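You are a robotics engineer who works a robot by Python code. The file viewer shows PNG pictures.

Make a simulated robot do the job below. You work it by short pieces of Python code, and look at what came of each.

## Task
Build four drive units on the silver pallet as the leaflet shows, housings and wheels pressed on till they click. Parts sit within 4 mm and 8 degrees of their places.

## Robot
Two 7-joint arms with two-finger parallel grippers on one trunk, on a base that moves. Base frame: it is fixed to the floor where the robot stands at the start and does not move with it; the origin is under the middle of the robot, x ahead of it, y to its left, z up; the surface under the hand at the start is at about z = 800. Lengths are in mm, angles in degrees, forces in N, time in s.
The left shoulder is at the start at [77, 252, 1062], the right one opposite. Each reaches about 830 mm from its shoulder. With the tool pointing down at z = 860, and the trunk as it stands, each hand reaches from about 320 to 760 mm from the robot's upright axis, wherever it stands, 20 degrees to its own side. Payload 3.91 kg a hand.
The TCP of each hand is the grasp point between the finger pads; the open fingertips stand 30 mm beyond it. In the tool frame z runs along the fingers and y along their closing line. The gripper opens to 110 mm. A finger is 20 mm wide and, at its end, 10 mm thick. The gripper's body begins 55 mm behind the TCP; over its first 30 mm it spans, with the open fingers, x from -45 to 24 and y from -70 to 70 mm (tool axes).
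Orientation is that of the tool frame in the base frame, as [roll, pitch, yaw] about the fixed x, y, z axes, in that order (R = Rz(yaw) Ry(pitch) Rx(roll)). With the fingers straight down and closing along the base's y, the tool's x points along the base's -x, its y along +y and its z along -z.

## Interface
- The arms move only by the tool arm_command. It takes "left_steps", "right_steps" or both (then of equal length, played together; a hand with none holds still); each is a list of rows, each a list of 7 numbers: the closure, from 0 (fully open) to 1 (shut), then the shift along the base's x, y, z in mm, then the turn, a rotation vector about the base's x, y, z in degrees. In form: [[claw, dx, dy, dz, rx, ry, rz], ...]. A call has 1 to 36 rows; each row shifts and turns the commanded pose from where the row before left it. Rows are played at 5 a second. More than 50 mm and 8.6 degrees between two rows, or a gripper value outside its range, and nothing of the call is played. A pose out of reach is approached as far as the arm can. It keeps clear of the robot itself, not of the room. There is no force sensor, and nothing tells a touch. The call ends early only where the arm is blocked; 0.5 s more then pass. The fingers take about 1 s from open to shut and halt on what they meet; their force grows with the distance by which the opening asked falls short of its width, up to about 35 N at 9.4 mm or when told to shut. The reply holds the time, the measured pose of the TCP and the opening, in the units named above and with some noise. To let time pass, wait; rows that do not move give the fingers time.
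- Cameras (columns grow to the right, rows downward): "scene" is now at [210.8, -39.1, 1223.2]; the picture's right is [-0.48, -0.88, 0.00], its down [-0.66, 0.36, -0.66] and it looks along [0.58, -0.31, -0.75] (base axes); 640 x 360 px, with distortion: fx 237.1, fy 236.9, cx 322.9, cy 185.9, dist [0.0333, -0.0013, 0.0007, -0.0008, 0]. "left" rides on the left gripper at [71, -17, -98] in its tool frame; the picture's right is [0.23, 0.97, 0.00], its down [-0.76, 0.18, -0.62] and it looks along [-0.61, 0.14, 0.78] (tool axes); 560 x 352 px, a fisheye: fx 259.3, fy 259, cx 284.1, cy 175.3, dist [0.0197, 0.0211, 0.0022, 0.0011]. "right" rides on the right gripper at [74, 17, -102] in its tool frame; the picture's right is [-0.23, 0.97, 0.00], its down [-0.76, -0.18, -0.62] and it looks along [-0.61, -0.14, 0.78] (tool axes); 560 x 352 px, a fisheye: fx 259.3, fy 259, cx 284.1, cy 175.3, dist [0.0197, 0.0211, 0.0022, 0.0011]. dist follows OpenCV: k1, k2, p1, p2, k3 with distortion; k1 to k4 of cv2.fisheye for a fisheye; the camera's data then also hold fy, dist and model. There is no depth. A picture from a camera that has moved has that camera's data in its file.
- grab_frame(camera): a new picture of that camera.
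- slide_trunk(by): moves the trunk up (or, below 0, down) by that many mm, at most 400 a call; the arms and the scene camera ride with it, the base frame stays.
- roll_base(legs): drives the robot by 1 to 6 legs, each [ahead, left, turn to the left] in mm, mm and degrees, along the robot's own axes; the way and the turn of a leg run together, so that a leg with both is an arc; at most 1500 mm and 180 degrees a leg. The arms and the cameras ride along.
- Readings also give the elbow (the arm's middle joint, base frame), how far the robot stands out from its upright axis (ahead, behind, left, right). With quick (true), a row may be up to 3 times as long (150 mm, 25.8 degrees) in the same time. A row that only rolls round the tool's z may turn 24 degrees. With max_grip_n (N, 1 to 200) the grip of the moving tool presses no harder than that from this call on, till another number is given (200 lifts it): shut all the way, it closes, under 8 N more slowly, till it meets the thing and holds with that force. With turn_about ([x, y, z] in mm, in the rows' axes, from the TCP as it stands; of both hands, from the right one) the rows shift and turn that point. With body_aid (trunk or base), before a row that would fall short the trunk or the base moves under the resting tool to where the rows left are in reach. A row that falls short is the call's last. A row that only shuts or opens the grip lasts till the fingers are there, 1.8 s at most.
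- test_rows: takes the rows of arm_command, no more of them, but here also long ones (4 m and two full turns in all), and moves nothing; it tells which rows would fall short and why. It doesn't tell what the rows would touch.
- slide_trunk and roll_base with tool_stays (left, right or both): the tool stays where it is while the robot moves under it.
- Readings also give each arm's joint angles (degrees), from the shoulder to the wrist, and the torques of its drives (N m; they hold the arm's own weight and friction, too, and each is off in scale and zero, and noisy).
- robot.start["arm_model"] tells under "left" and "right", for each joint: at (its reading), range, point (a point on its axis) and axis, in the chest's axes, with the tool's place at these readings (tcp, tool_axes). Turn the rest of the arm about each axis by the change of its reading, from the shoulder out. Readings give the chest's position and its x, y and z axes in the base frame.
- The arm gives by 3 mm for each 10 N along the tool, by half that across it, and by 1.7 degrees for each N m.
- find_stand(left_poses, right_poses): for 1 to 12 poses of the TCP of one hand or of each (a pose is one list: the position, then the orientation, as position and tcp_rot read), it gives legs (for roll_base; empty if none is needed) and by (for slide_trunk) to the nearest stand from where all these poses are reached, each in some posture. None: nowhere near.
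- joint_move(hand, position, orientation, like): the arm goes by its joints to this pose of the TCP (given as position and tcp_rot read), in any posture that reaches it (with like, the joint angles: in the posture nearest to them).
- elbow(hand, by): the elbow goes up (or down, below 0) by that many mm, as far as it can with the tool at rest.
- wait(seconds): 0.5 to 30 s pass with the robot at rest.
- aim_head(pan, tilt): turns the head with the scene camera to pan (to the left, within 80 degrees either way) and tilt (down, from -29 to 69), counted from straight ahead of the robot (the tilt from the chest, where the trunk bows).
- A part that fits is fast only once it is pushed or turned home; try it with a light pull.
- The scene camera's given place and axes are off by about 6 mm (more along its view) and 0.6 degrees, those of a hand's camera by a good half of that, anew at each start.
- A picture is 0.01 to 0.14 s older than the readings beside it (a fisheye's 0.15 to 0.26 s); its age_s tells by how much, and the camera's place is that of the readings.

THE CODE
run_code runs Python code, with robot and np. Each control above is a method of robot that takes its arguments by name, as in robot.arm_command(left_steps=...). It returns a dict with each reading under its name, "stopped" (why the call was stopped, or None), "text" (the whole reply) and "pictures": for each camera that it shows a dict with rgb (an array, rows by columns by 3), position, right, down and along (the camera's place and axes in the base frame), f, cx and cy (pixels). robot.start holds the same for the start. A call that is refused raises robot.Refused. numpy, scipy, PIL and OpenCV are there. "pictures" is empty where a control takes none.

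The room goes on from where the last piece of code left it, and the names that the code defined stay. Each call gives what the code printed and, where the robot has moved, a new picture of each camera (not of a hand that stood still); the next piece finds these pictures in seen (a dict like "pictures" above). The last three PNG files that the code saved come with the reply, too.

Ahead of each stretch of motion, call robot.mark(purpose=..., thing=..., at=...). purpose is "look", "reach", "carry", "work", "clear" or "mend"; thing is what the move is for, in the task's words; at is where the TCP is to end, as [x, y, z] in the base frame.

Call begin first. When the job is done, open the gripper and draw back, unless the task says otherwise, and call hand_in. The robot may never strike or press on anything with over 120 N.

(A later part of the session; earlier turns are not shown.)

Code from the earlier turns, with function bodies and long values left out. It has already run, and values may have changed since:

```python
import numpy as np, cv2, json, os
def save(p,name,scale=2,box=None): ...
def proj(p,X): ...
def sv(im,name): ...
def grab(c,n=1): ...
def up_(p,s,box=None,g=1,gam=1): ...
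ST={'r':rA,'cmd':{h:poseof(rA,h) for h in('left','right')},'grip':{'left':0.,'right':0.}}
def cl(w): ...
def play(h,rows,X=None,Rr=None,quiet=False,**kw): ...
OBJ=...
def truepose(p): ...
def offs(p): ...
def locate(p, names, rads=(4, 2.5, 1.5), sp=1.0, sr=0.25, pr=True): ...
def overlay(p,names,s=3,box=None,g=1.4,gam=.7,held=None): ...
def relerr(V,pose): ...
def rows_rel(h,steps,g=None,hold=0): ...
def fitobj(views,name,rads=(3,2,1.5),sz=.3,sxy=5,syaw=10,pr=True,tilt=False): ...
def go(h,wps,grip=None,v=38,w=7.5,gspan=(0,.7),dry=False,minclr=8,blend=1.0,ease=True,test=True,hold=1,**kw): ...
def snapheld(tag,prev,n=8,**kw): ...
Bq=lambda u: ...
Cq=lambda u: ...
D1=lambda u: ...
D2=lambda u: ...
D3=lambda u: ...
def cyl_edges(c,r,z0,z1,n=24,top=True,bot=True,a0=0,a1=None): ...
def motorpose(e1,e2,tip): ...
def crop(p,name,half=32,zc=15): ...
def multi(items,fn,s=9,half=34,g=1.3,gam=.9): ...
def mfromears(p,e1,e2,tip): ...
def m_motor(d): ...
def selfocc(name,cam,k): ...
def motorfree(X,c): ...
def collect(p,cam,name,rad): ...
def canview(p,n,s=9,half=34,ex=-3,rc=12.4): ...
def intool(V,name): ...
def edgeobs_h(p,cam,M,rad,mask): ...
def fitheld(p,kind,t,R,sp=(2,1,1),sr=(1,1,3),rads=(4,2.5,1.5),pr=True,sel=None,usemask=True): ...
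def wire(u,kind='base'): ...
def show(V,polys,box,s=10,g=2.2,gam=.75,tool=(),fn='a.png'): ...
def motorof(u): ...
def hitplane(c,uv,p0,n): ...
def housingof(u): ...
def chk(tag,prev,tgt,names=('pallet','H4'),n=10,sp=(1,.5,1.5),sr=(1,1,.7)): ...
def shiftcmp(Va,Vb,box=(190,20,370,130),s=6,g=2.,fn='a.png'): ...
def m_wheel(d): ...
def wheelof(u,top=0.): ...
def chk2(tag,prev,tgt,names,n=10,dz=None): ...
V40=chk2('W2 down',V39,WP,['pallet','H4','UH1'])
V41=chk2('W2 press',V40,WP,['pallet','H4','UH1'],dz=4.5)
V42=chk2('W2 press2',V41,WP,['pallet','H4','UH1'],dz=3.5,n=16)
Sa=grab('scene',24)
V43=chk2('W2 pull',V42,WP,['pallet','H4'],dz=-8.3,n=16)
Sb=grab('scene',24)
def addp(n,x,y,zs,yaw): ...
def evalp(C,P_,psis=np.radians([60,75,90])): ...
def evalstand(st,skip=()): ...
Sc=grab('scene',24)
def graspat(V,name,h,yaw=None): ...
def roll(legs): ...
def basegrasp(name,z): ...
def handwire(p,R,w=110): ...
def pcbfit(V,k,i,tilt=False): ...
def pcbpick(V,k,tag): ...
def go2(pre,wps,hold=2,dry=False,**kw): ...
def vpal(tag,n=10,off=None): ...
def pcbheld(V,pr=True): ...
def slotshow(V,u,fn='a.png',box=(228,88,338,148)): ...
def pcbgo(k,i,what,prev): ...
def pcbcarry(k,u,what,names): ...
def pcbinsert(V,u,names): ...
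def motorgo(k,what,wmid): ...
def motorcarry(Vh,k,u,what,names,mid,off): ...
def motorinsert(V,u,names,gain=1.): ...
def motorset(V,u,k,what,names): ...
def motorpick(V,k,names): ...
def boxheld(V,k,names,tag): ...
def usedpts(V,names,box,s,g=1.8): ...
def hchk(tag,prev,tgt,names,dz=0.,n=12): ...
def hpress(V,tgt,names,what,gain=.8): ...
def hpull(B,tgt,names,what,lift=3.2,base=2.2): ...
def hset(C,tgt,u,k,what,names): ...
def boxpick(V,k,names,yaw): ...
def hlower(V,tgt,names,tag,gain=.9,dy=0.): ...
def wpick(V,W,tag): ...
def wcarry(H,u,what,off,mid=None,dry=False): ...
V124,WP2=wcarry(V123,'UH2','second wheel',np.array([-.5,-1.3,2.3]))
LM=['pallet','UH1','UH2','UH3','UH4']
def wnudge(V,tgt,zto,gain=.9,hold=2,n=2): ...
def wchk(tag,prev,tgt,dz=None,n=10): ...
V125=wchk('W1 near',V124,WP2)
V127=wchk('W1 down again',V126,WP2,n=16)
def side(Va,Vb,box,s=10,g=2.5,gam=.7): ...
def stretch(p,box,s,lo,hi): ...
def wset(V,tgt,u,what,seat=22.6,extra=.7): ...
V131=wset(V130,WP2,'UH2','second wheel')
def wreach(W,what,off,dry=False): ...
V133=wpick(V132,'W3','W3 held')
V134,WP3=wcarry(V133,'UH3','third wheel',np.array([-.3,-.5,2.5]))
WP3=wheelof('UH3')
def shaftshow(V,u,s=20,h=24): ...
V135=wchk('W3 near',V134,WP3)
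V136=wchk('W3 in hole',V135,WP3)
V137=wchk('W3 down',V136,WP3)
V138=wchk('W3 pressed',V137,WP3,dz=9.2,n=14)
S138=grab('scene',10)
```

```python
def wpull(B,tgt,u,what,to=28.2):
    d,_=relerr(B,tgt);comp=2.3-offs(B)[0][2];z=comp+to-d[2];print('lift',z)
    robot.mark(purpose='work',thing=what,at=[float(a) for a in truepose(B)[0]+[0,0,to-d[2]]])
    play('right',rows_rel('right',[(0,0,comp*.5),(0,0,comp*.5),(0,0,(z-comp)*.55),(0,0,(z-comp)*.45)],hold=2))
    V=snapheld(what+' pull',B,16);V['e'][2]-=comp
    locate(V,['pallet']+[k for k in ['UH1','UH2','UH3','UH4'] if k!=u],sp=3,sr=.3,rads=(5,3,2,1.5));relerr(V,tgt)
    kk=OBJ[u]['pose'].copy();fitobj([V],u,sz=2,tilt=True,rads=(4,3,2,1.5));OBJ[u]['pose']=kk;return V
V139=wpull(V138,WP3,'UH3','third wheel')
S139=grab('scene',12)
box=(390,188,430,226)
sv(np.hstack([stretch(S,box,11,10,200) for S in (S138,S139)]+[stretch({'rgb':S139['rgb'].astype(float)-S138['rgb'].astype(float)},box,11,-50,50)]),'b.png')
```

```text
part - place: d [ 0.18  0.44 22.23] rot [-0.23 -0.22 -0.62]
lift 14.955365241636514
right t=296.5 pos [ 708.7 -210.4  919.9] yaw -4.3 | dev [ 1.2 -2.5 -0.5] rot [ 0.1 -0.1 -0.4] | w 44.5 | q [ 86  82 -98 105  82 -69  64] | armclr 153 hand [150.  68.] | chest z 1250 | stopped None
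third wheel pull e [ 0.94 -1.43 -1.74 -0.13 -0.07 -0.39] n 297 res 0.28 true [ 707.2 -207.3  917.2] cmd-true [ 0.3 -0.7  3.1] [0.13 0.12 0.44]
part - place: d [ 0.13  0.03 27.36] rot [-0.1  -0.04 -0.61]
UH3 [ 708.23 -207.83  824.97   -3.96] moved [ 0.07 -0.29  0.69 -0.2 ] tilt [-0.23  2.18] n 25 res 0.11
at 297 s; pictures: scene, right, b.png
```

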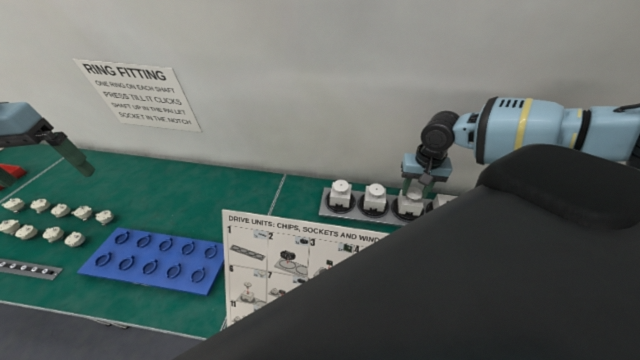

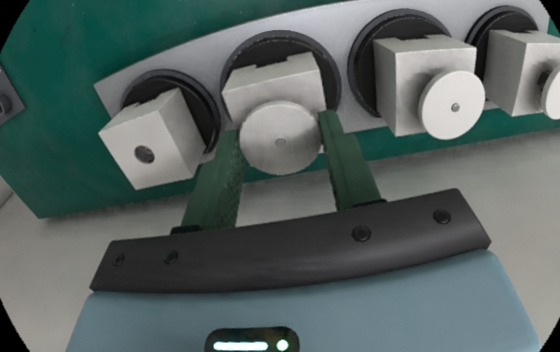

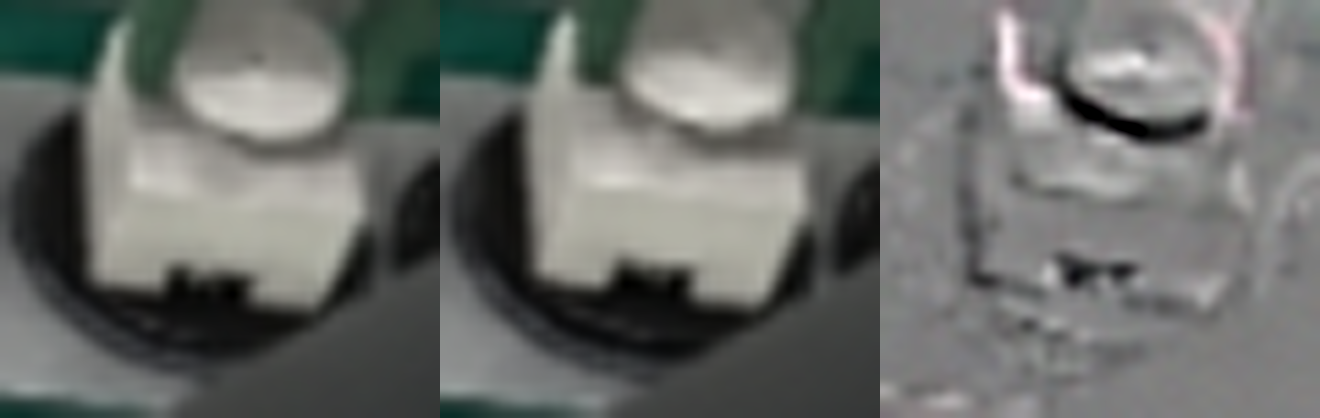

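```python
V140=wset(V139,WP3,'UH3','third wheel',seat=22.4,extra=.3)
sv(overlay(V140,['UH2','UH3','UH4','UW3'],s=4,box=(170,0,420,220)),'a.png')
```

```text
part - place: d [ 0.13  0.03 27.36] rot [-0.1  -0.04 -0.61]
right t=297.6 pos [ 708.  -208.6  914.7] yaw -4.3 | dev [ 0.5 -0.7 -0.4] rot [ 0.1 -0.2 -0.4] | w 58.8 | q [ 86  82 -98 104  82 -68  64] | armclr 153 hand [150.  69.] | chest z 1250 | stopped None
third wheel released e [ 1.47 -0.98 -1.06 -0.06 -0.15 -0.35] n 284 res 0.26 true [ 707.8 -206.8  912.6] cmd-true [-0.3 -1.1  2.5] [0.06 0.2  0.4 ]
UH3 [ 708.47 -207.64  823.98   -4.12] moved [ 0.32 -0.1  -0.3  -0.36] tilt [0.03 0.14] n 50 res 0.25
UW3 [ 709.13 -207.58  888.46   -3.76] moved [ 0.97 -0.04 -1.62 -0.  ] tilt [ 0.27 -1.41] n 45 res 0.25
at 298 s; pictures: scene, right, a.png
```

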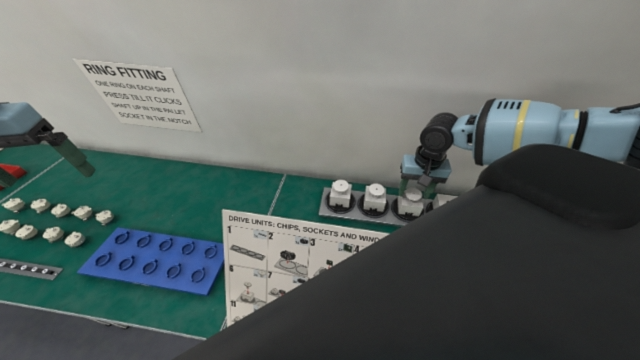

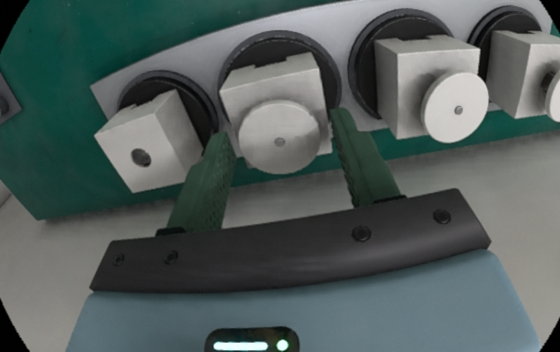

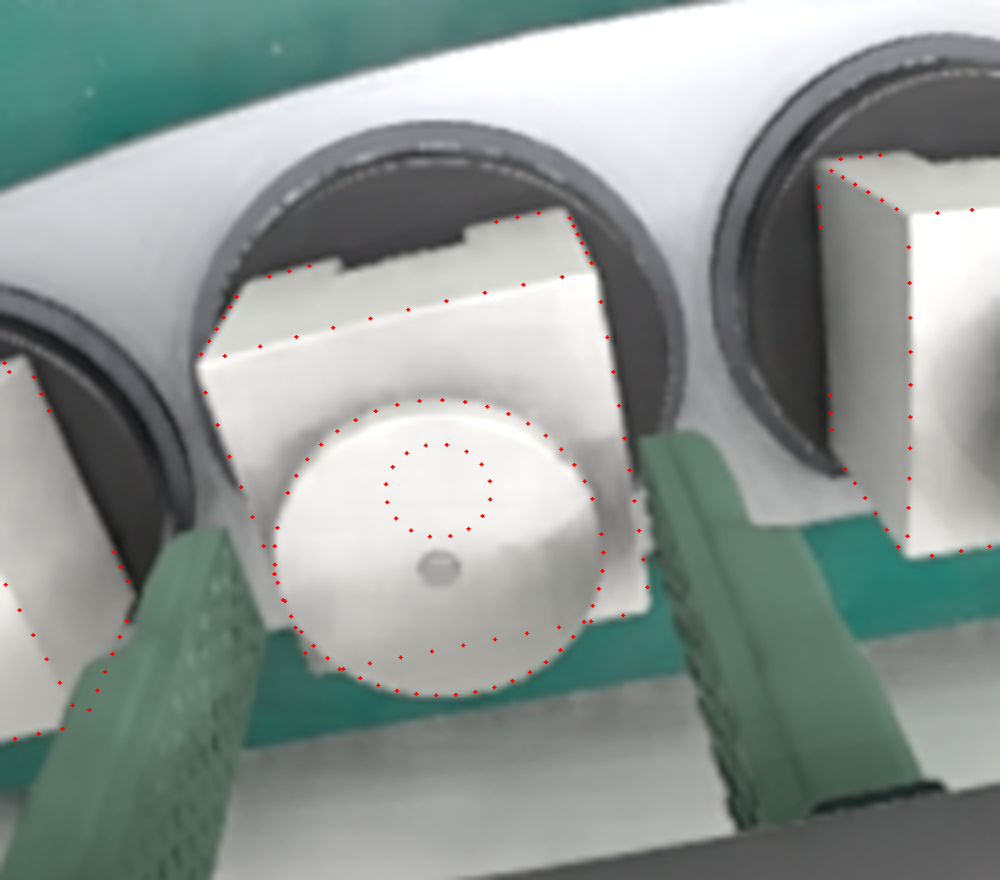

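```python
OBJ['UH3']['pose'][2]=824.3;OBJ['UW3']['pose'][:3]=[708.4,-207.4,889.7]
V141=wreach('W4','fourth wheel',np.array([-1.,-.4,1.8]))
locate(V141,['W4','rack','pallet','UH4'],sp=3,sr=.3,rads=(7,5,3,2,1.5))
locate(V141,['W4'],sp=3,sr=.1,rads=(3,2,1.5))
fitobj([V141],'W4',syaw=.01)
print(intool(V141,'W4')[0])
sv(overlay(V141,['W4','rack','UH4'],s=3,box=(130,0,560,260)),'a.png')
```

```text
right t=301.1 pos [ 583.4 -601.2  885.9] yaw -4.9 | dev [ 0.2 -1.2 -0.4] rot [ 0.1 -0.1 -0.4] | w 58.8 | q [  90  121 -120   84  101  -52   -2] | armclr 184 hand [363. 160.] | chest z 1251 | stopped None
over W4 e [ 0.62 -2.1  -0.03  0.01 -0.08 -0.31] n 90 res 0.15 true [ 582.6 -600.   884.9] cmd-true [ 0.6 -0.   1.4] [-0.01  0.13  0.36]
over W4 e [ 0.68 -2.09 -0.02 -0.   -0.01 -0.  ] n 48 res 0.10 true [ 582.6 -600.   884.9] cmd-true [ 0.5 -0.   1.4] [0.   0.06 0.05]
W4 [ 584.16 -599.63  835.31   -0.  ] moved [-0.  0.  0. -0.] tilt [0. 0.] n 48 res 0.10
[-1.43566906  0.506991   49.57765527]
at 301 s; pictures: scene, right, a.png
```

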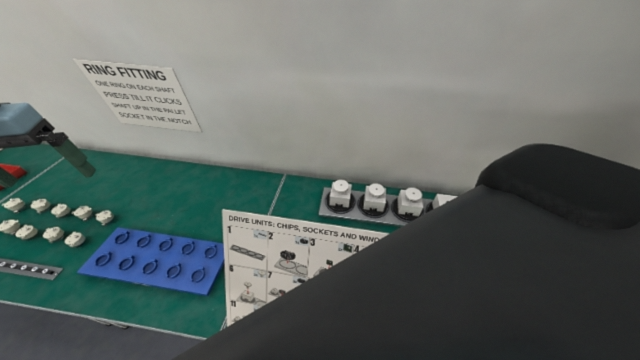

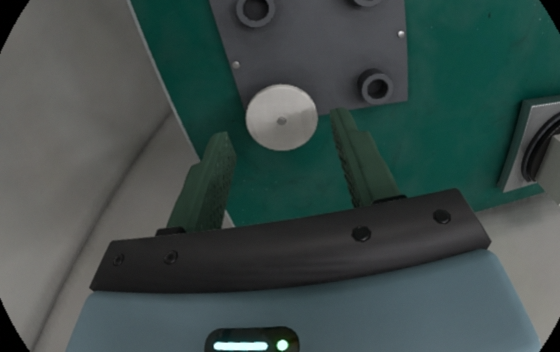

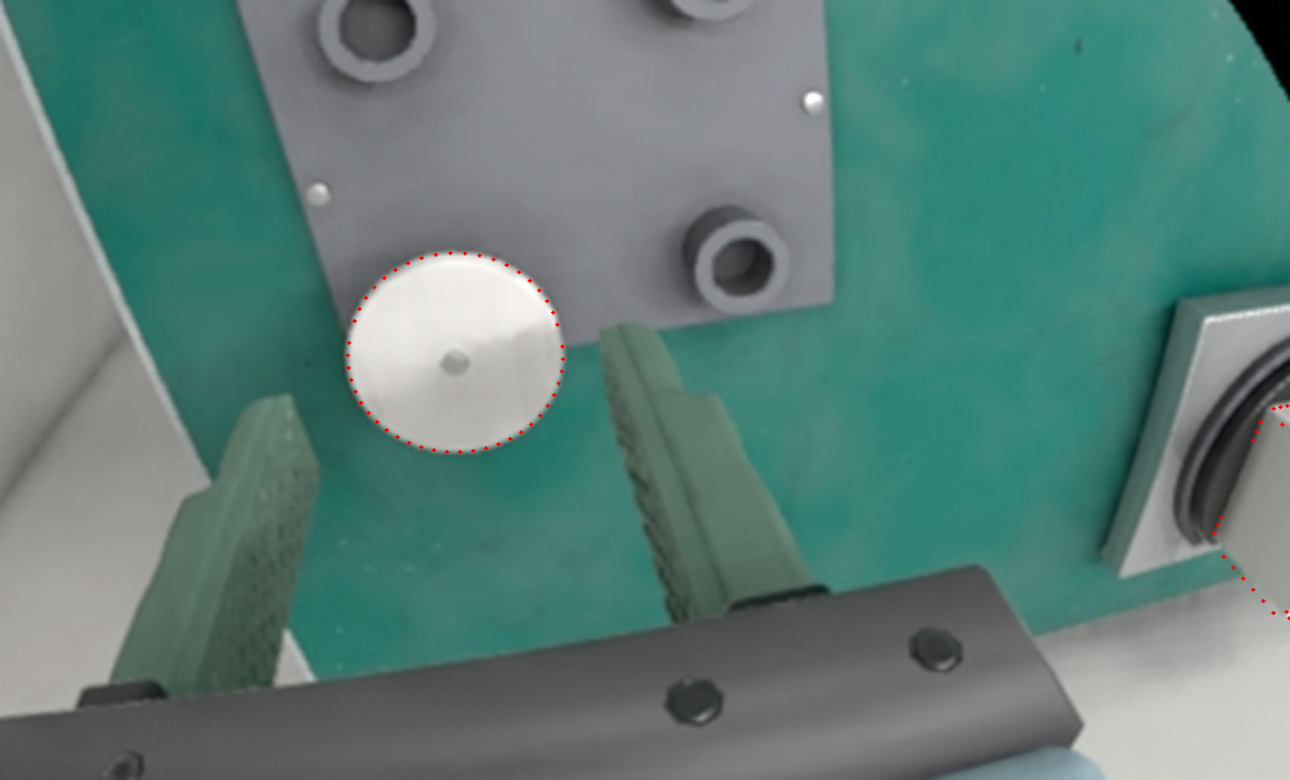

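```python
V142=wpick(V141,'W4','W4 held')
wcarry(V142,'UH4','fourth wheel',np.array([0.,-.8,2.4]),dry=True)
```

```text
move [  1.21   0.51 -27.08]
right t=302.9 pos [ 584.1 -602.3  859.4] yaw -5.0 | dev [-0.3 -2.8  0.2] rot [ 0.1 -0.2 -0.5] | w 44.6 | q [  93  118 -126   81  103  -48   -3] | armclr 184 hand [368. 159.] | chest z 1251 | stopped None
predicted [-0.3 -0.1 22.5]
held wheel [-0.14 -0.13 22.41] rot [0.03 0.05 0.  ] d [ 0.16 -0.03 -0.09 -0.04 -0.01  0.  ] sd [0.23 0.14 0.46 0.57 0.57 0.01] n 33 res 0.09
rows 12 clear leaflet/wall [167.  66.] every row is in reach
[[ 584.4 -599.5  868.2]
 [ 585.  -598.1  895.7]
 [ 590.7 -584.   918.8]
 [ 603.5 -553.1  925.8]
 [ 617.6 -518.7  929.4]
 [ 631.8 -484.3  932.9]
 [ 646.  -449.8  936.4]
 [ 660.1 -415.4  939.9]
 [ 674.3 -380.9  943.4]
 [ 688.2 -347.2  944.8]
 [ 698.5 -322.1  939.5]
 [ 701.5 -314.7  936.1]]
at 303 s; pictures: scene, right
```

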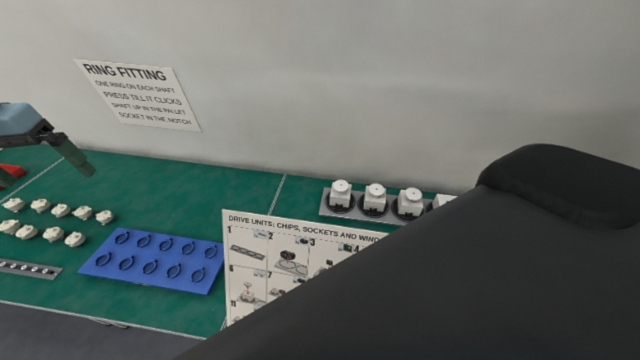

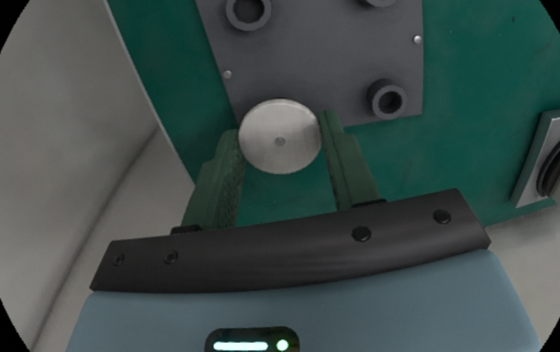

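```python
V143,WP4=wcarry(V142,'UH4','fourth wheel',np.array([0.,-.8,2.4]))
OBJ['W4old']=OBJ.pop('W4')
locate(V143,LM,sp=3,sr=.3,rads=(5,3,2,1.5))
locate(V143,['pallet','UH2','UH3'],sp=3,sr=.3,rads=(3,2,1.5))
fitobj([V143],'UH4',sz=.1,rads=(3,2,1.5,1.2));WP4=wheelof('UH4');relerr(V143,WP4)
fitobj([V143],'UW3',sz=2,syaw=.01)
sv(overlay(V143,['UH3','UH4','UW3'],s=3,box=(80,0,520,260),held=V143['held']),'a.png')
```

```text
right t=305.8 pos [ 702.3 -316.4  935.8] yaw -4.4 | dev [ 0.8 -1.7 -0.3] rot [ 0.3 -0.  -0.6] | w 44.6 | q [ 81  96 -94 104  86 -66  48] | armclr 173 hand [169.  65.] | chest z 1250 | stopped None
fourth wheel over UH4 e [ 1.26 -1.57 -0.82  0.24 -0.11 -0.43] n 246 res 0.24 true [ 701.6 -314.2  933.9] cmd-true [-0.1 -0.5  2.2] [-0.24  0.16  0.48]
fourth wheel over UH4 e [ 1.17 -1.53 -0.82  0.22 -0.13 -0.45] n 205 res 0.22 true [ 701.5 -314.1  933.9] cmd-true [ 0.  -0.6  2.2] [-0.22  0.18  0.5 ]
UH4 [ 701.54 -313.9   824.29   -3.57] moved [-0.14  0.13  0.    0.25] tilt [0. 0.] n 41 res 0.17
part - place: d [ 0.19 -0.26 44.18] rot [ 0.27 -0.12 -0.76]
UW3 [ 708.29 -207.33  890.     -3.76] moved [-0.11  0.07  0.3  -0.  ] tilt [0. 0.] n 44 res 0.12
at 306 s; pictures: scene, right, a.png
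```

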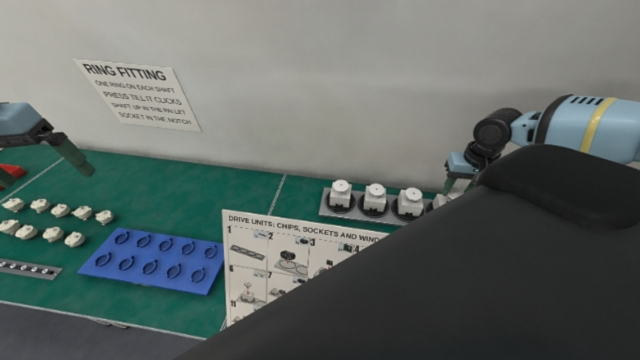

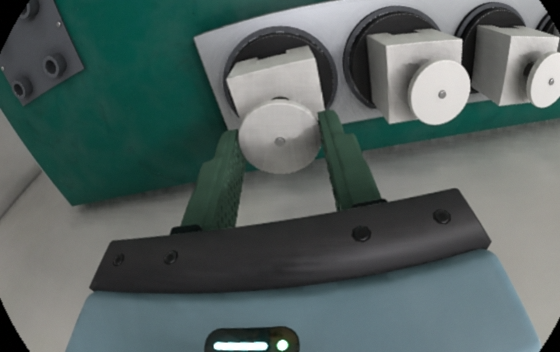

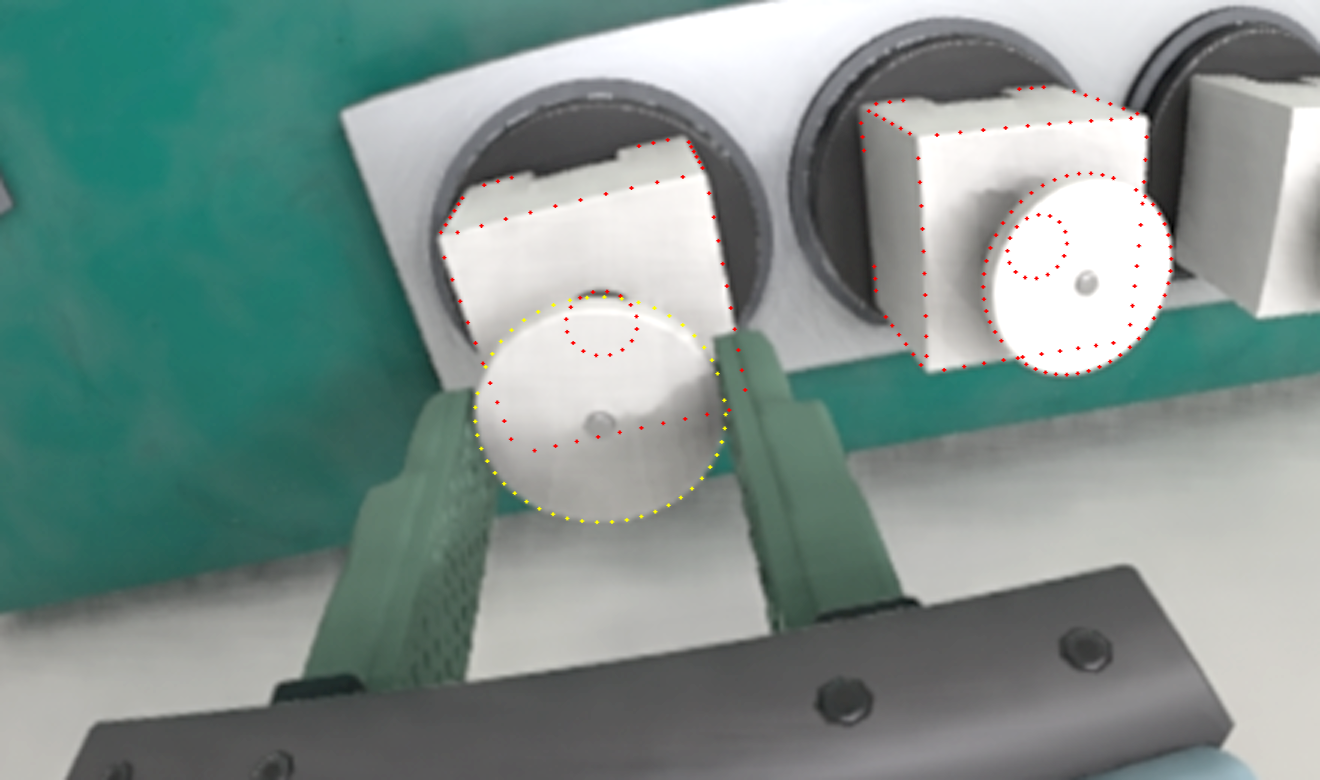

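```python
LM=['pallet','UH2','UH3','UH4']
play('right',rows_rel('right',[(-.15,.1,-4.5),(0,0,-4),(0,0,-2.7)],hold=2))
V144=wchk('W4 in hole',V143,WP4)
```

```text
right t=306.9 pos [ 701.  -316.9  925. ] yaw -4.4 | dev [-0.4 -2.3  0.1] rot [ 0.3 -0.  -0.6] | w 44.6 | q [ 80  96 -95 104  86 -65  48] | armclr 172 hand [169.  66.] | chest z 1250 | stopped None
W4 in hole e [ 0.65 -1.82 -0.66  0.26 -0.13 -0.48] n 233 res 0.22 true [ 700.8 -314.3  922.8] cmd-true [ 0.6 -0.3  2.1] [-0.26  0.18  0.53]
part - place: d [-0.47 -0.48 33.14] rot [ 0.3  -0.11 -0.79]
hub end off [-0.42 -0.27 -2.86]
at 307 s; pictures: scene, right
```

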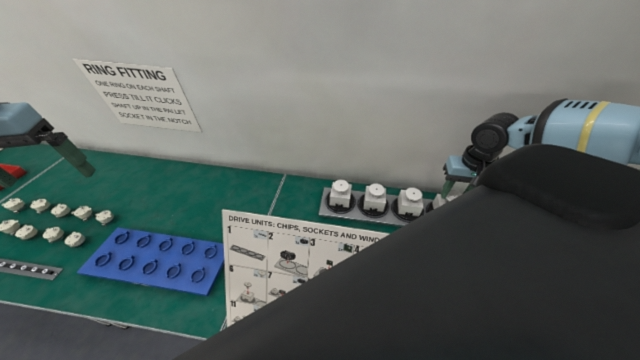

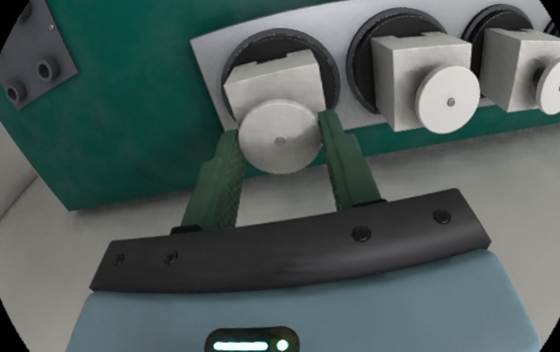

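```python
play('right',rows_rel('right',[(.35,.3,-2.5),(0,0,-4),(0,0,-3.5)],hold=2))
V145=wchk('W4 down',V144,WP4)
shiftcmp(V142,V145,box=(200,70,380,220),s=5,g=1.,fn='b.png')
```

```text
right t=308.0 pos [ 702.4 -315.7  914.8] yaw -4.4 | dev [ 0.7 -1.4 -0.1] rot [ 0.3 -0.1 -0.6] | w 44.6 | q [ 79  95 -95 103  86 -63  48] | armclr 171 hand [171.  65.] | chest z 1250 | stopped None
W4 down e [ 1.5  -2.17 -0.08  0.26 -0.14 -0.45] n 219 res 0.22 true [ 702.  -314.4  913.4] cmd-true [-0.3  0.1  1.5] [-0.26  0.19  0.5 ]
part - place: d [ 0.74 -0.45 23.72] rot [ 0.3  -0.12 -0.75]
hub end off [  0.8   -0.31 -12.28]
at 308 s; pictures: scene, right, b.png
```

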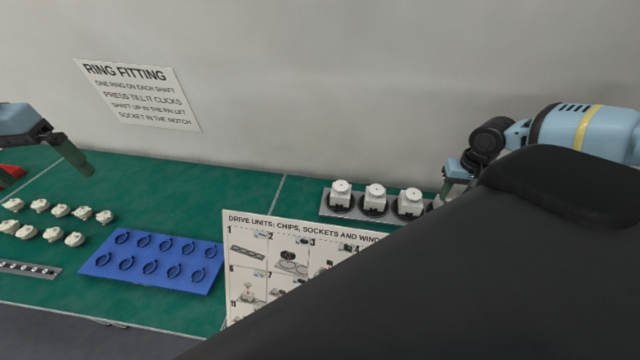

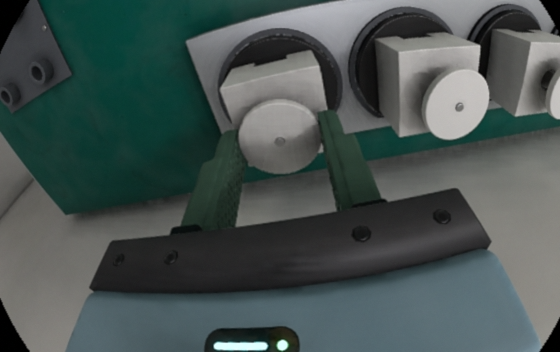

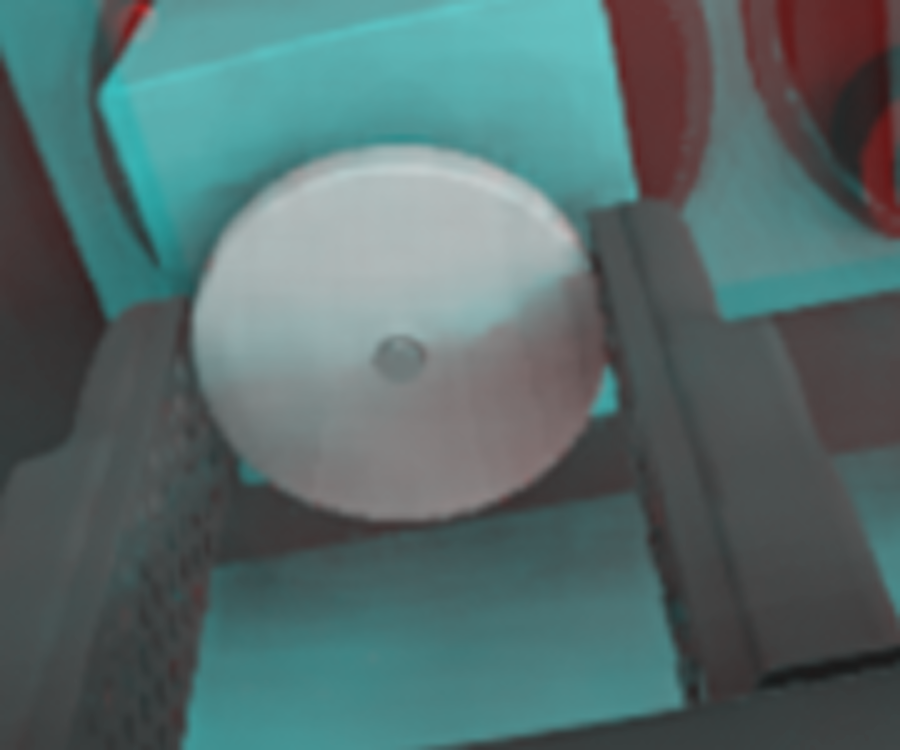

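```python
robot.mark(purpose='work',thing='fourth wheel',at=[701.5,-314.1,912.1])
play('right',rows_rel('right',[(-.4,.1,-2.5),(0,0,-2.5),(0,0,-2.5),(0,0,-2.4)],hold=2))
V146=wchk('W4 pressed',V145,WP4,dz=8.6,n=14)
shiftcmp(V145,V146,box=(190,20,370,200),s=5,g=1.,fn='b.png')
print(ST['r']['right_joint torques'])
```

```text
right t=309.3 pos [ 702.9 -314.6  914.3] yaw -4.0 | dev [ 1.6 -0.4  9.3] rot [-0.  -0.4 -0.2] | w 44.6 | q [ 79  94 -95 103  85 -63  48] | armclr 173 hand [171.  66.] | chest z 1252 | stopped None
W4 pressed e [ 1.89 -1.53  8.4  -0.04 -0.35 -0.06] n 218 res 0.25 true [ 702.  -313.6  912. ] cmd-true [-0.7 -0.6 -7. ] [0.04 0.4  0.11]
part - place: d [ 0.77  0.17 22.3 ] rot [ 0.02 -0.35 -0.36]
hub end off [  1.     0.12 -13.7 ]
[0.74, 3.66, 1.04, -0.33, 0.42, 0.31, -0.09]
at 309 s; pictures: scene, b.png
```

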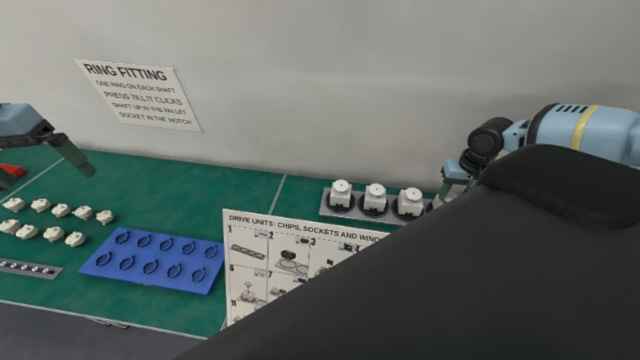

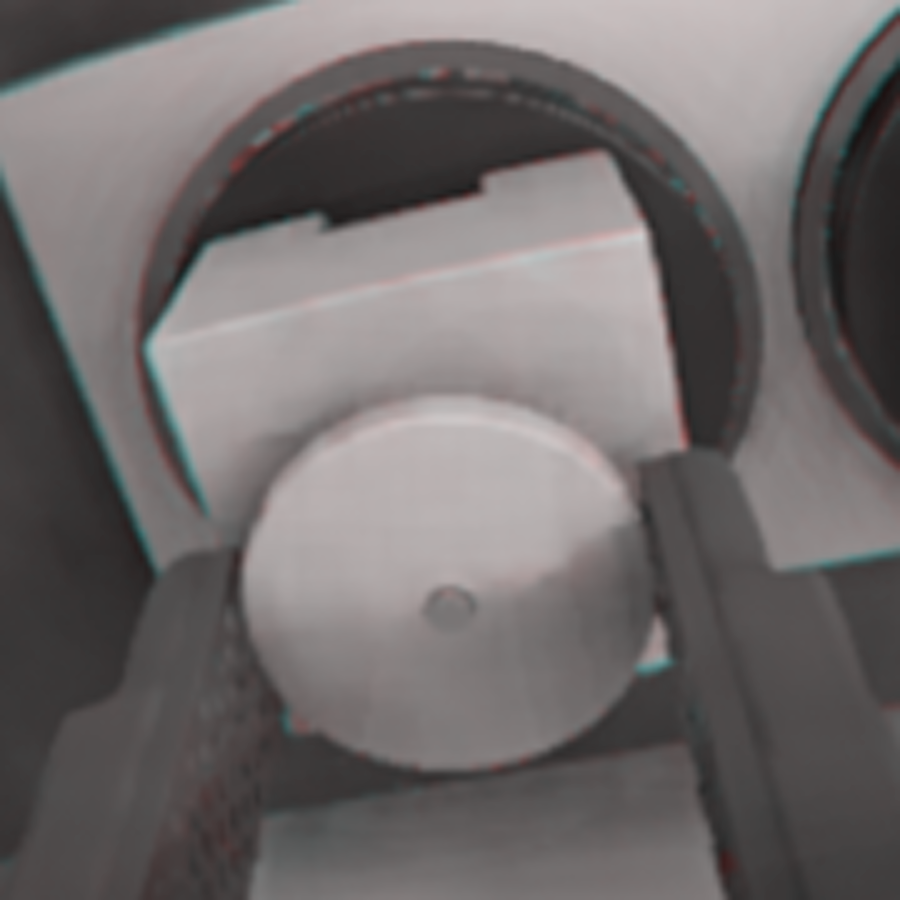

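```python
V147=wpull(V146,WP4,'UH4','fourth wheel',to=28.2)
shiftcmp(V145,V147,box=(190,20,370,200),s=5,g=1.,fn='b.png')
```

```text
part - place: d [ 0.77  0.17 22.3 ] rot [ 0.02 -0.35 -0.36]
lift 15.200774616707008
right t=310.6 pos [ 701.8 -315.1  921.1] yaw -3.9 | dev [ 0.5 -0.9  0.9] rot [ 0.2 -0.2 -0.1] | w 44.6 | q [ 79  95 -94 104  86 -64  48] | armclr 171 hand [169.  66.] | chest z 1250 | stopped None
fourth wheel pull e [ 0.89 -1.66 -1.38  0.1  -0.3  -0.03] n 194 res 0.25 true [ 701.  -313.8  917.4] cmd-true [ 0.3 -0.4  2.8] [-0.1   0.35  0.08]
part - place: d [-0.24  0.04 27.72] rot [ 0.15 -0.3  -0.33]
UH4 [ 701.26 -314.    825.19   -4.19] moved [-0.27 -0.09  0.9  -0.62] tilt [-0.22  2.17] n 25 res 0.09
at 311 s; pictures: scene, right, b.png
```

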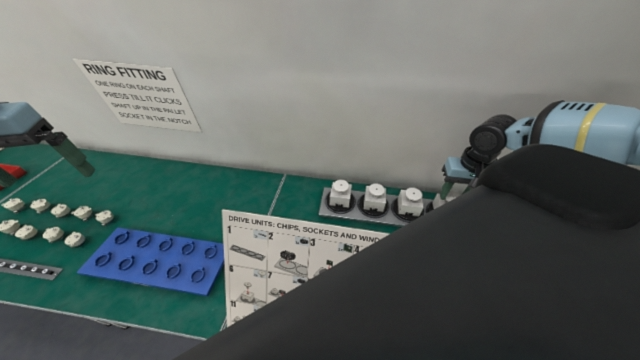

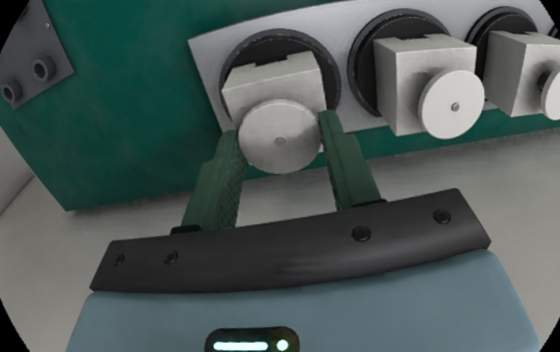

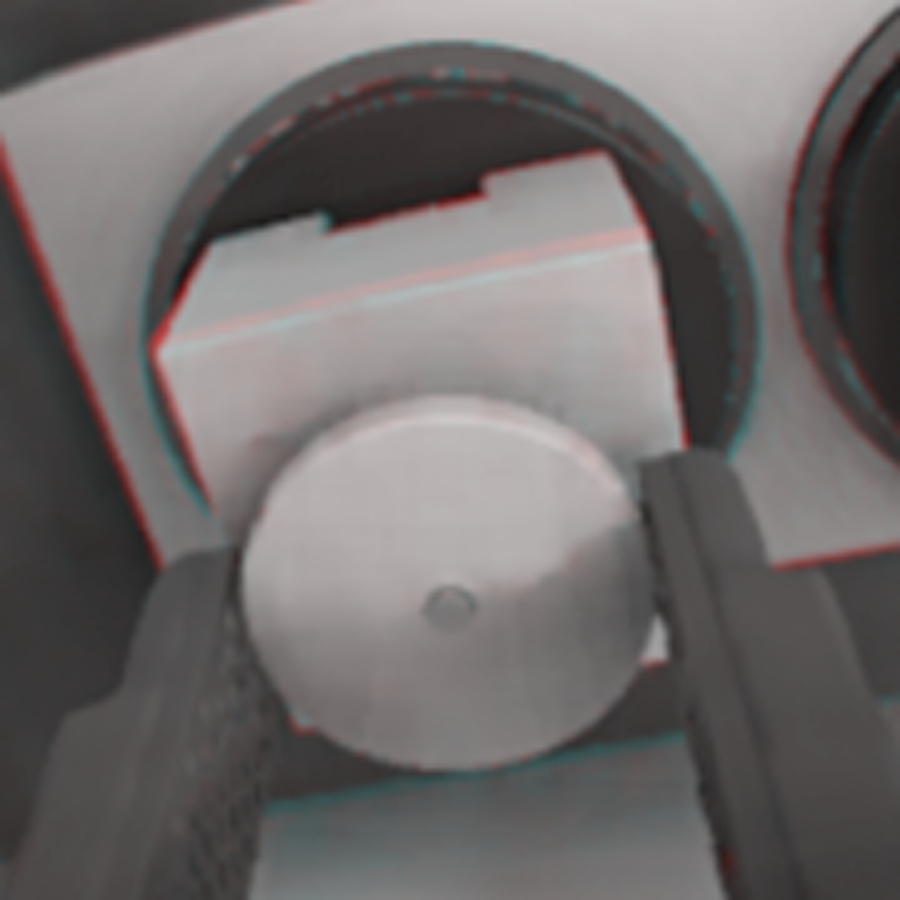

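```python
V148=wset(V147,WP4,'UH4','fourth wheel',seat=22.4,extra=.3)
sv(overlay(V148,['UH3','UH4','UW4'],s=4,box=(170,0,420,220)),'a.png')
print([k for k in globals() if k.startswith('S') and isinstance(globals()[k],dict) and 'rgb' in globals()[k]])
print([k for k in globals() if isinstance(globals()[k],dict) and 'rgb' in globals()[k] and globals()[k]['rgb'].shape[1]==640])
```

```text
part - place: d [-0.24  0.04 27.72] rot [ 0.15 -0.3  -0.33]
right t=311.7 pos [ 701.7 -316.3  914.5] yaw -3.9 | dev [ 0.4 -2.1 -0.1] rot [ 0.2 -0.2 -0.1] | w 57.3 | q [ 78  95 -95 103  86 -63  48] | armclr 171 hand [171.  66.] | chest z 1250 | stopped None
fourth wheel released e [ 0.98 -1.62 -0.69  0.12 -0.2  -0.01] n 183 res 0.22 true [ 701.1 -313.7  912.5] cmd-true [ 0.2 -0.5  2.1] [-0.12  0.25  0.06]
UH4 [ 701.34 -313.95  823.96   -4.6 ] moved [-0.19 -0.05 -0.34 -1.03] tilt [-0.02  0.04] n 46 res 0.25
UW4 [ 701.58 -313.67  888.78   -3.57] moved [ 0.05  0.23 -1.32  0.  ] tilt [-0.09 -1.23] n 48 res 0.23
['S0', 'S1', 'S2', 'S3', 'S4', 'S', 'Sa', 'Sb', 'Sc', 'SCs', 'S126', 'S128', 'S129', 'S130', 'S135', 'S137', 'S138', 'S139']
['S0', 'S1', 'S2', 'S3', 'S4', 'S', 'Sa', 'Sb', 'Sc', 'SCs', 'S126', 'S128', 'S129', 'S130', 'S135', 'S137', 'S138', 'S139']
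at 312 s; pictures: scene, right, a.png
```

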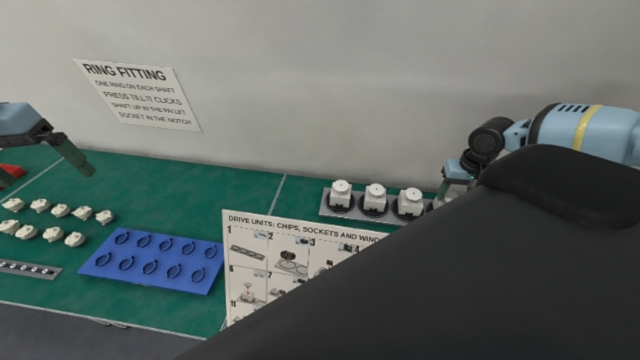

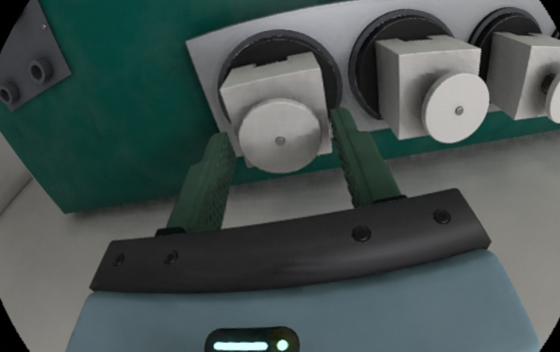

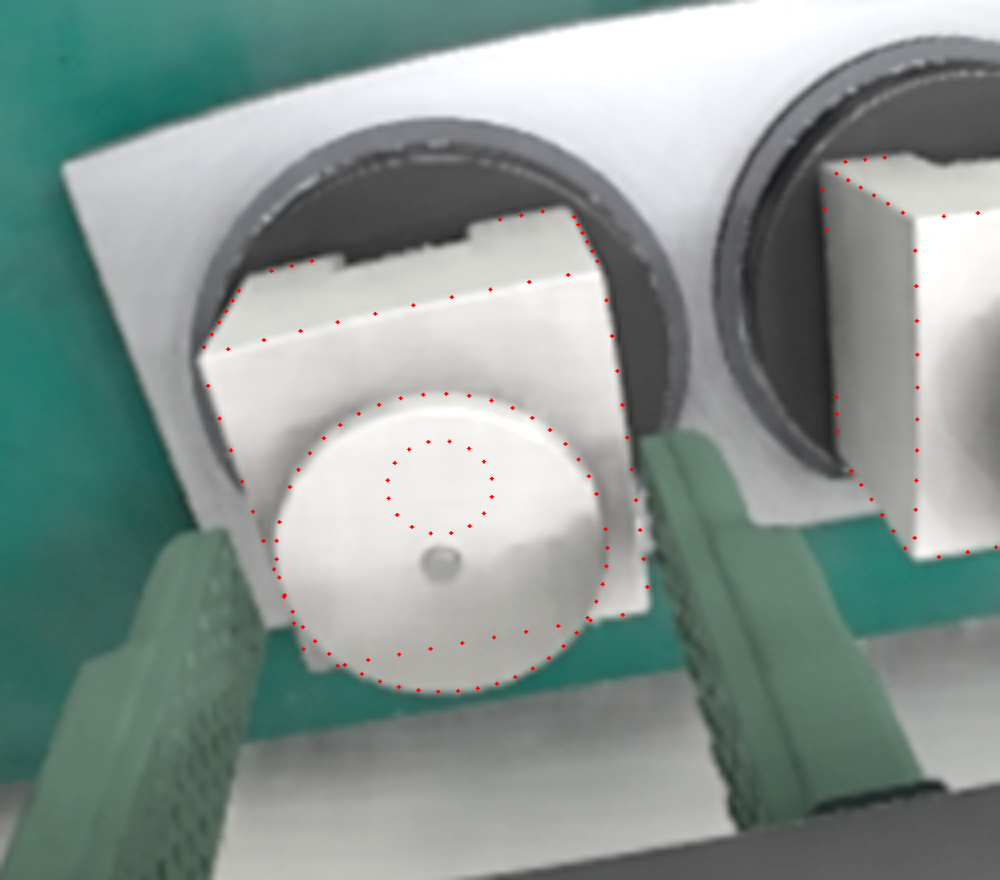

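```python
for n in ['Sa','Sb','Sc']:
    p=globals()[n];c=proj(p,np.array([[692.,6,829.]])) if False else None
    print(n,p['position'].round(0),p['along'].round(2),p.get('time_s'))
c=proj(Sa,np.array([[692.,6,829.]]))[0];print(c)
box=(int(c[0])-18,int(c[1])-28,int(c[0])+18,int(c[1])+10)
sv(np.vstack([np.hstack([stretch(p,box,12,10,200) for p in (Sa,Sb,Sc)]),np.hstack([stretch({'rgb':p['rgb'].astype(float)-Sa['rgb'].astype(float)},box,12,-50,50) for p in (Sa,Sb,Sc)])]),'a.png')
box=(250,52,295,78)
print(V41['tag'],V42['tag'],V43['tag'],V40['tag'])
sv(np.vstack([np.hstack([stretch(V,box,14,20,170) for V in (V40,V41)]),np.hstack([stretch(V,box,14,20,170) for V in (V42,V43)])]),'b.png')
# wheel-over-housing height, same view geometry for each unit
for V,u in ((V124,'1'),(V125,'1'),(V127,'1'),(V131,'1'),(V134,'2'),(V135,'2'),(V137,'2'),(V140,'2'),(V143,'3'),(V144,'3'),(V145,'3'),(V148,'3')):
    a=OBJ['UH'+u]['pose'].copy();b=OBJ['UW'+u]['pose'].copy()
    fitobj([V],'UH'+u,sz=3,pr=False);fitobj([V],'UW'+u,sz=3,syaw=.01,pr=False)
    print(u,V['tag'],(OBJ['UW'+u]['pose'][:3]-OBJ['UH'+u]['pose'][:3]-[0,0,43]).round(2),OBJ['UH'+u]['pose'].round(2))
    OBJ['UH'+u]['pose']=a;OBJ['UW'+u]['pose']=b
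```

```text
Sa [ 238.  -50. 1424.] [ 0.67 -0.   -0.74] None
Sb [ 241.  -50. 1424.] [ 0.67 -0.   -0.74] None
Sc [ 241.  -50. 1424.] [ 0.67 -0.   -0.74] None
[304.83471866 205.92495963]
W2 press W2 press2 W2 pull W2 down
1 second wheel over UH2 [ 0.04  0.42 22.78] [721.76   3.95 824.49  -4.63]
1 W1 near [-0.04  0.4  22.84] [721.74   3.91 824.44  -4.57]
1 W1 down again [ 0.08  0.56 22.63] [721.7    3.83 824.62  -4.61]
1 second wheel released [-1.000e-02  3.900e-01  2.275e+01] [721.74   3.9  824.41  -4.58]
2 third wheel over UH3 [-0.13  0.79 22.7 ] [ 715.49 -101.97  824.06   -5.01]
2 W3 near [1.000e-02 1.010e+00 2.231e+01] [ 715.42 -102.08  824.27   -5.05]
2 W3 down [-0.04  0.84 22.52] [ 715.47 -101.99  824.12   -5.03]
2 third wheel released [-0.09  0.82 22.57] [ 715.5  -101.92  824.02   -5.04]
3 fourth wheel over UH4 [-0.25  0.18 22.97] [ 708.53 -207.52  824.05   -4.14]
3 W4 in hole [-0.07  0.35 22.42] [ 708.49 -207.63  824.39   -4.17]
3 W4 down [-0.13  0.23 22.66] [ 708.51 -207.58  824.24   -4.16]
3 fourth wheel released [-0.2   0.15 22.7 ] [ 708.49 -207.59  824.22   -4.16]
at 312 s; pictures: a.png, b.png
```

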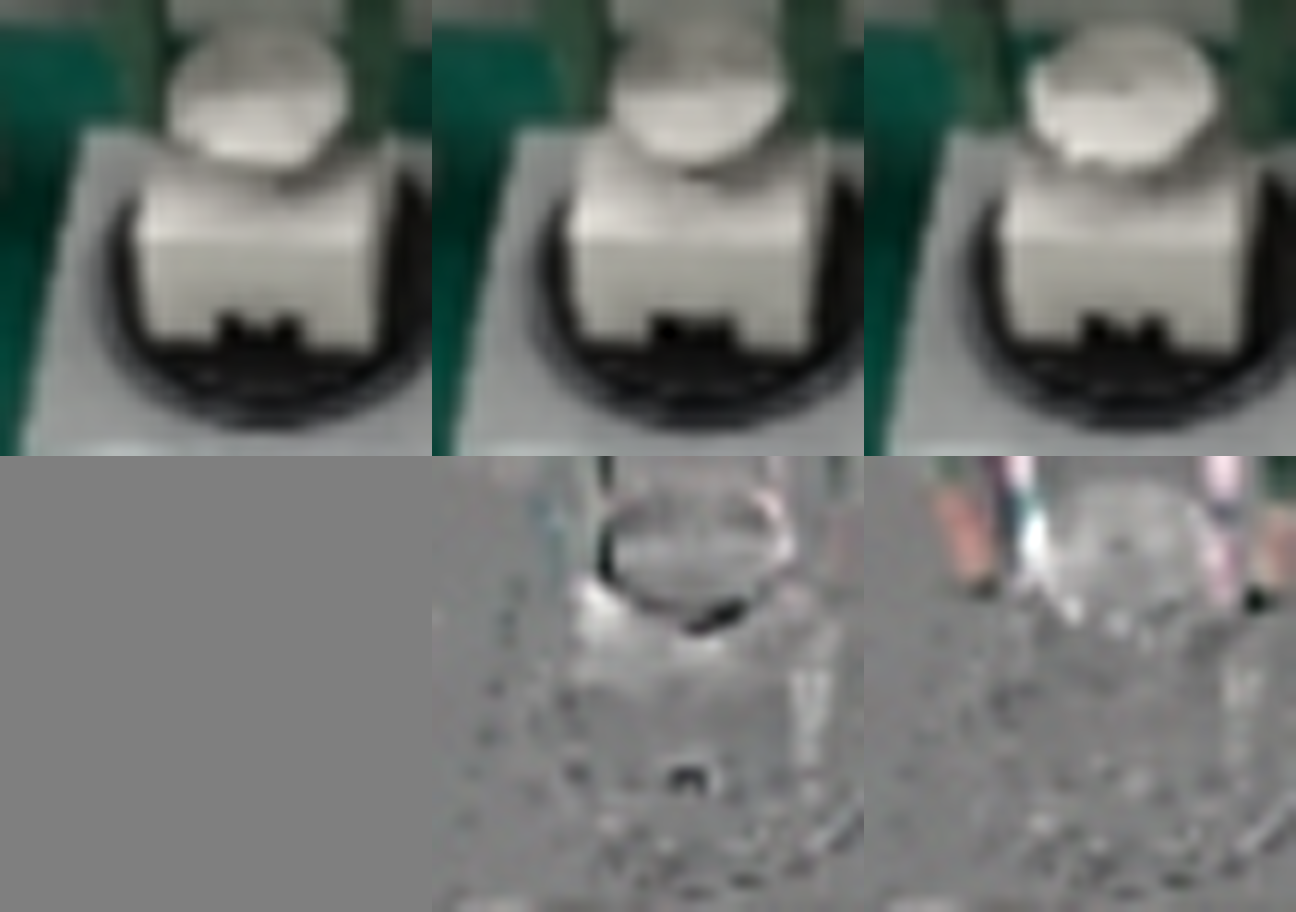

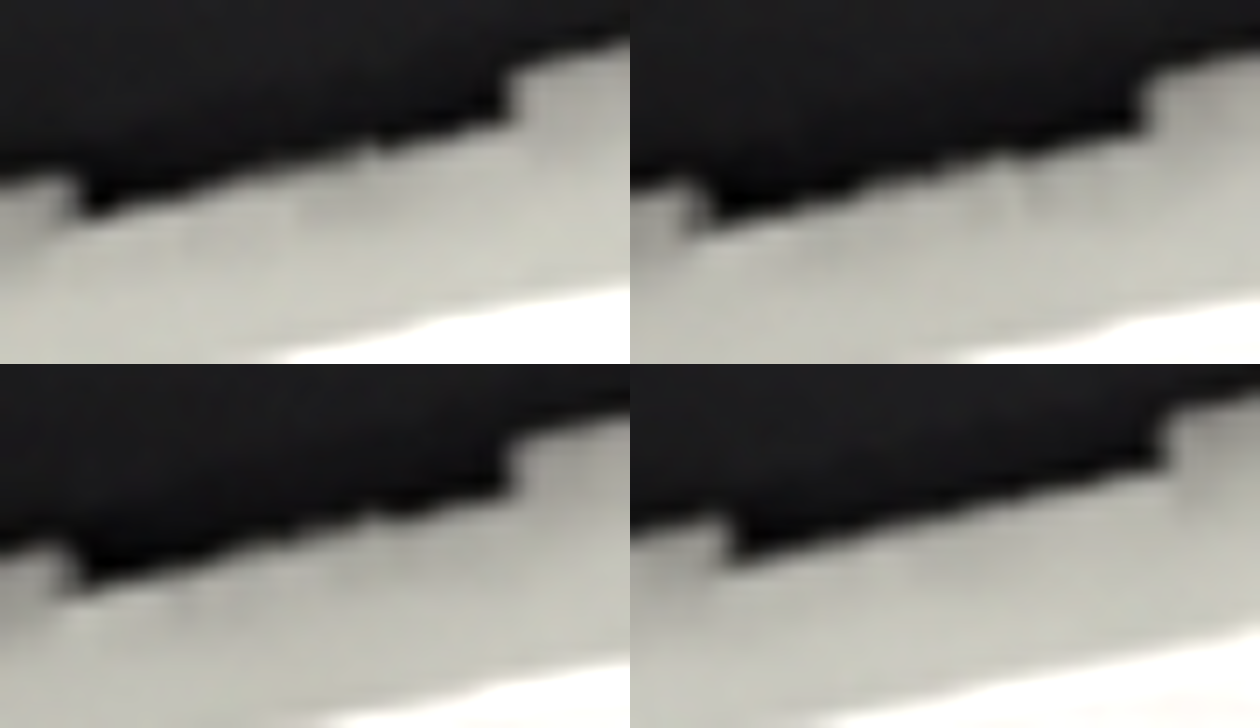

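```python
p0=ST['cmd']['right'][0]
end=np.array([655.,-340,1010])
robot.mark(purpose='clear',thing='fourth wheel',at=[float(a) for a in end])
go('right',[(p0+[0,0,50],None),(end,None)],grip=cl(90),gspan=(.45,1.),hold=1)
V149=vpal('final',n=14,off=np.array([0,-.5,2.2]))
S149=grab('scene',14)
save(V149,'a.png',2.4)
sv(up_(S149,8,(305,165,475,235),1.3,.9),'b.png')
```

```text
right t=313.4 pos [ 656.  -340.  1010.2] yaw -3.9 | dev [1.  0.  0.2] rot [ 0.2 -0.2 -0.1] | w 89.4 | q [ 86 110 -88 117  89 -77  47] | armclr 182 hand [156. 110.] | chest z 1250 | stopped None
at 313 s; pictures: scene, right, a.png, b.png
```

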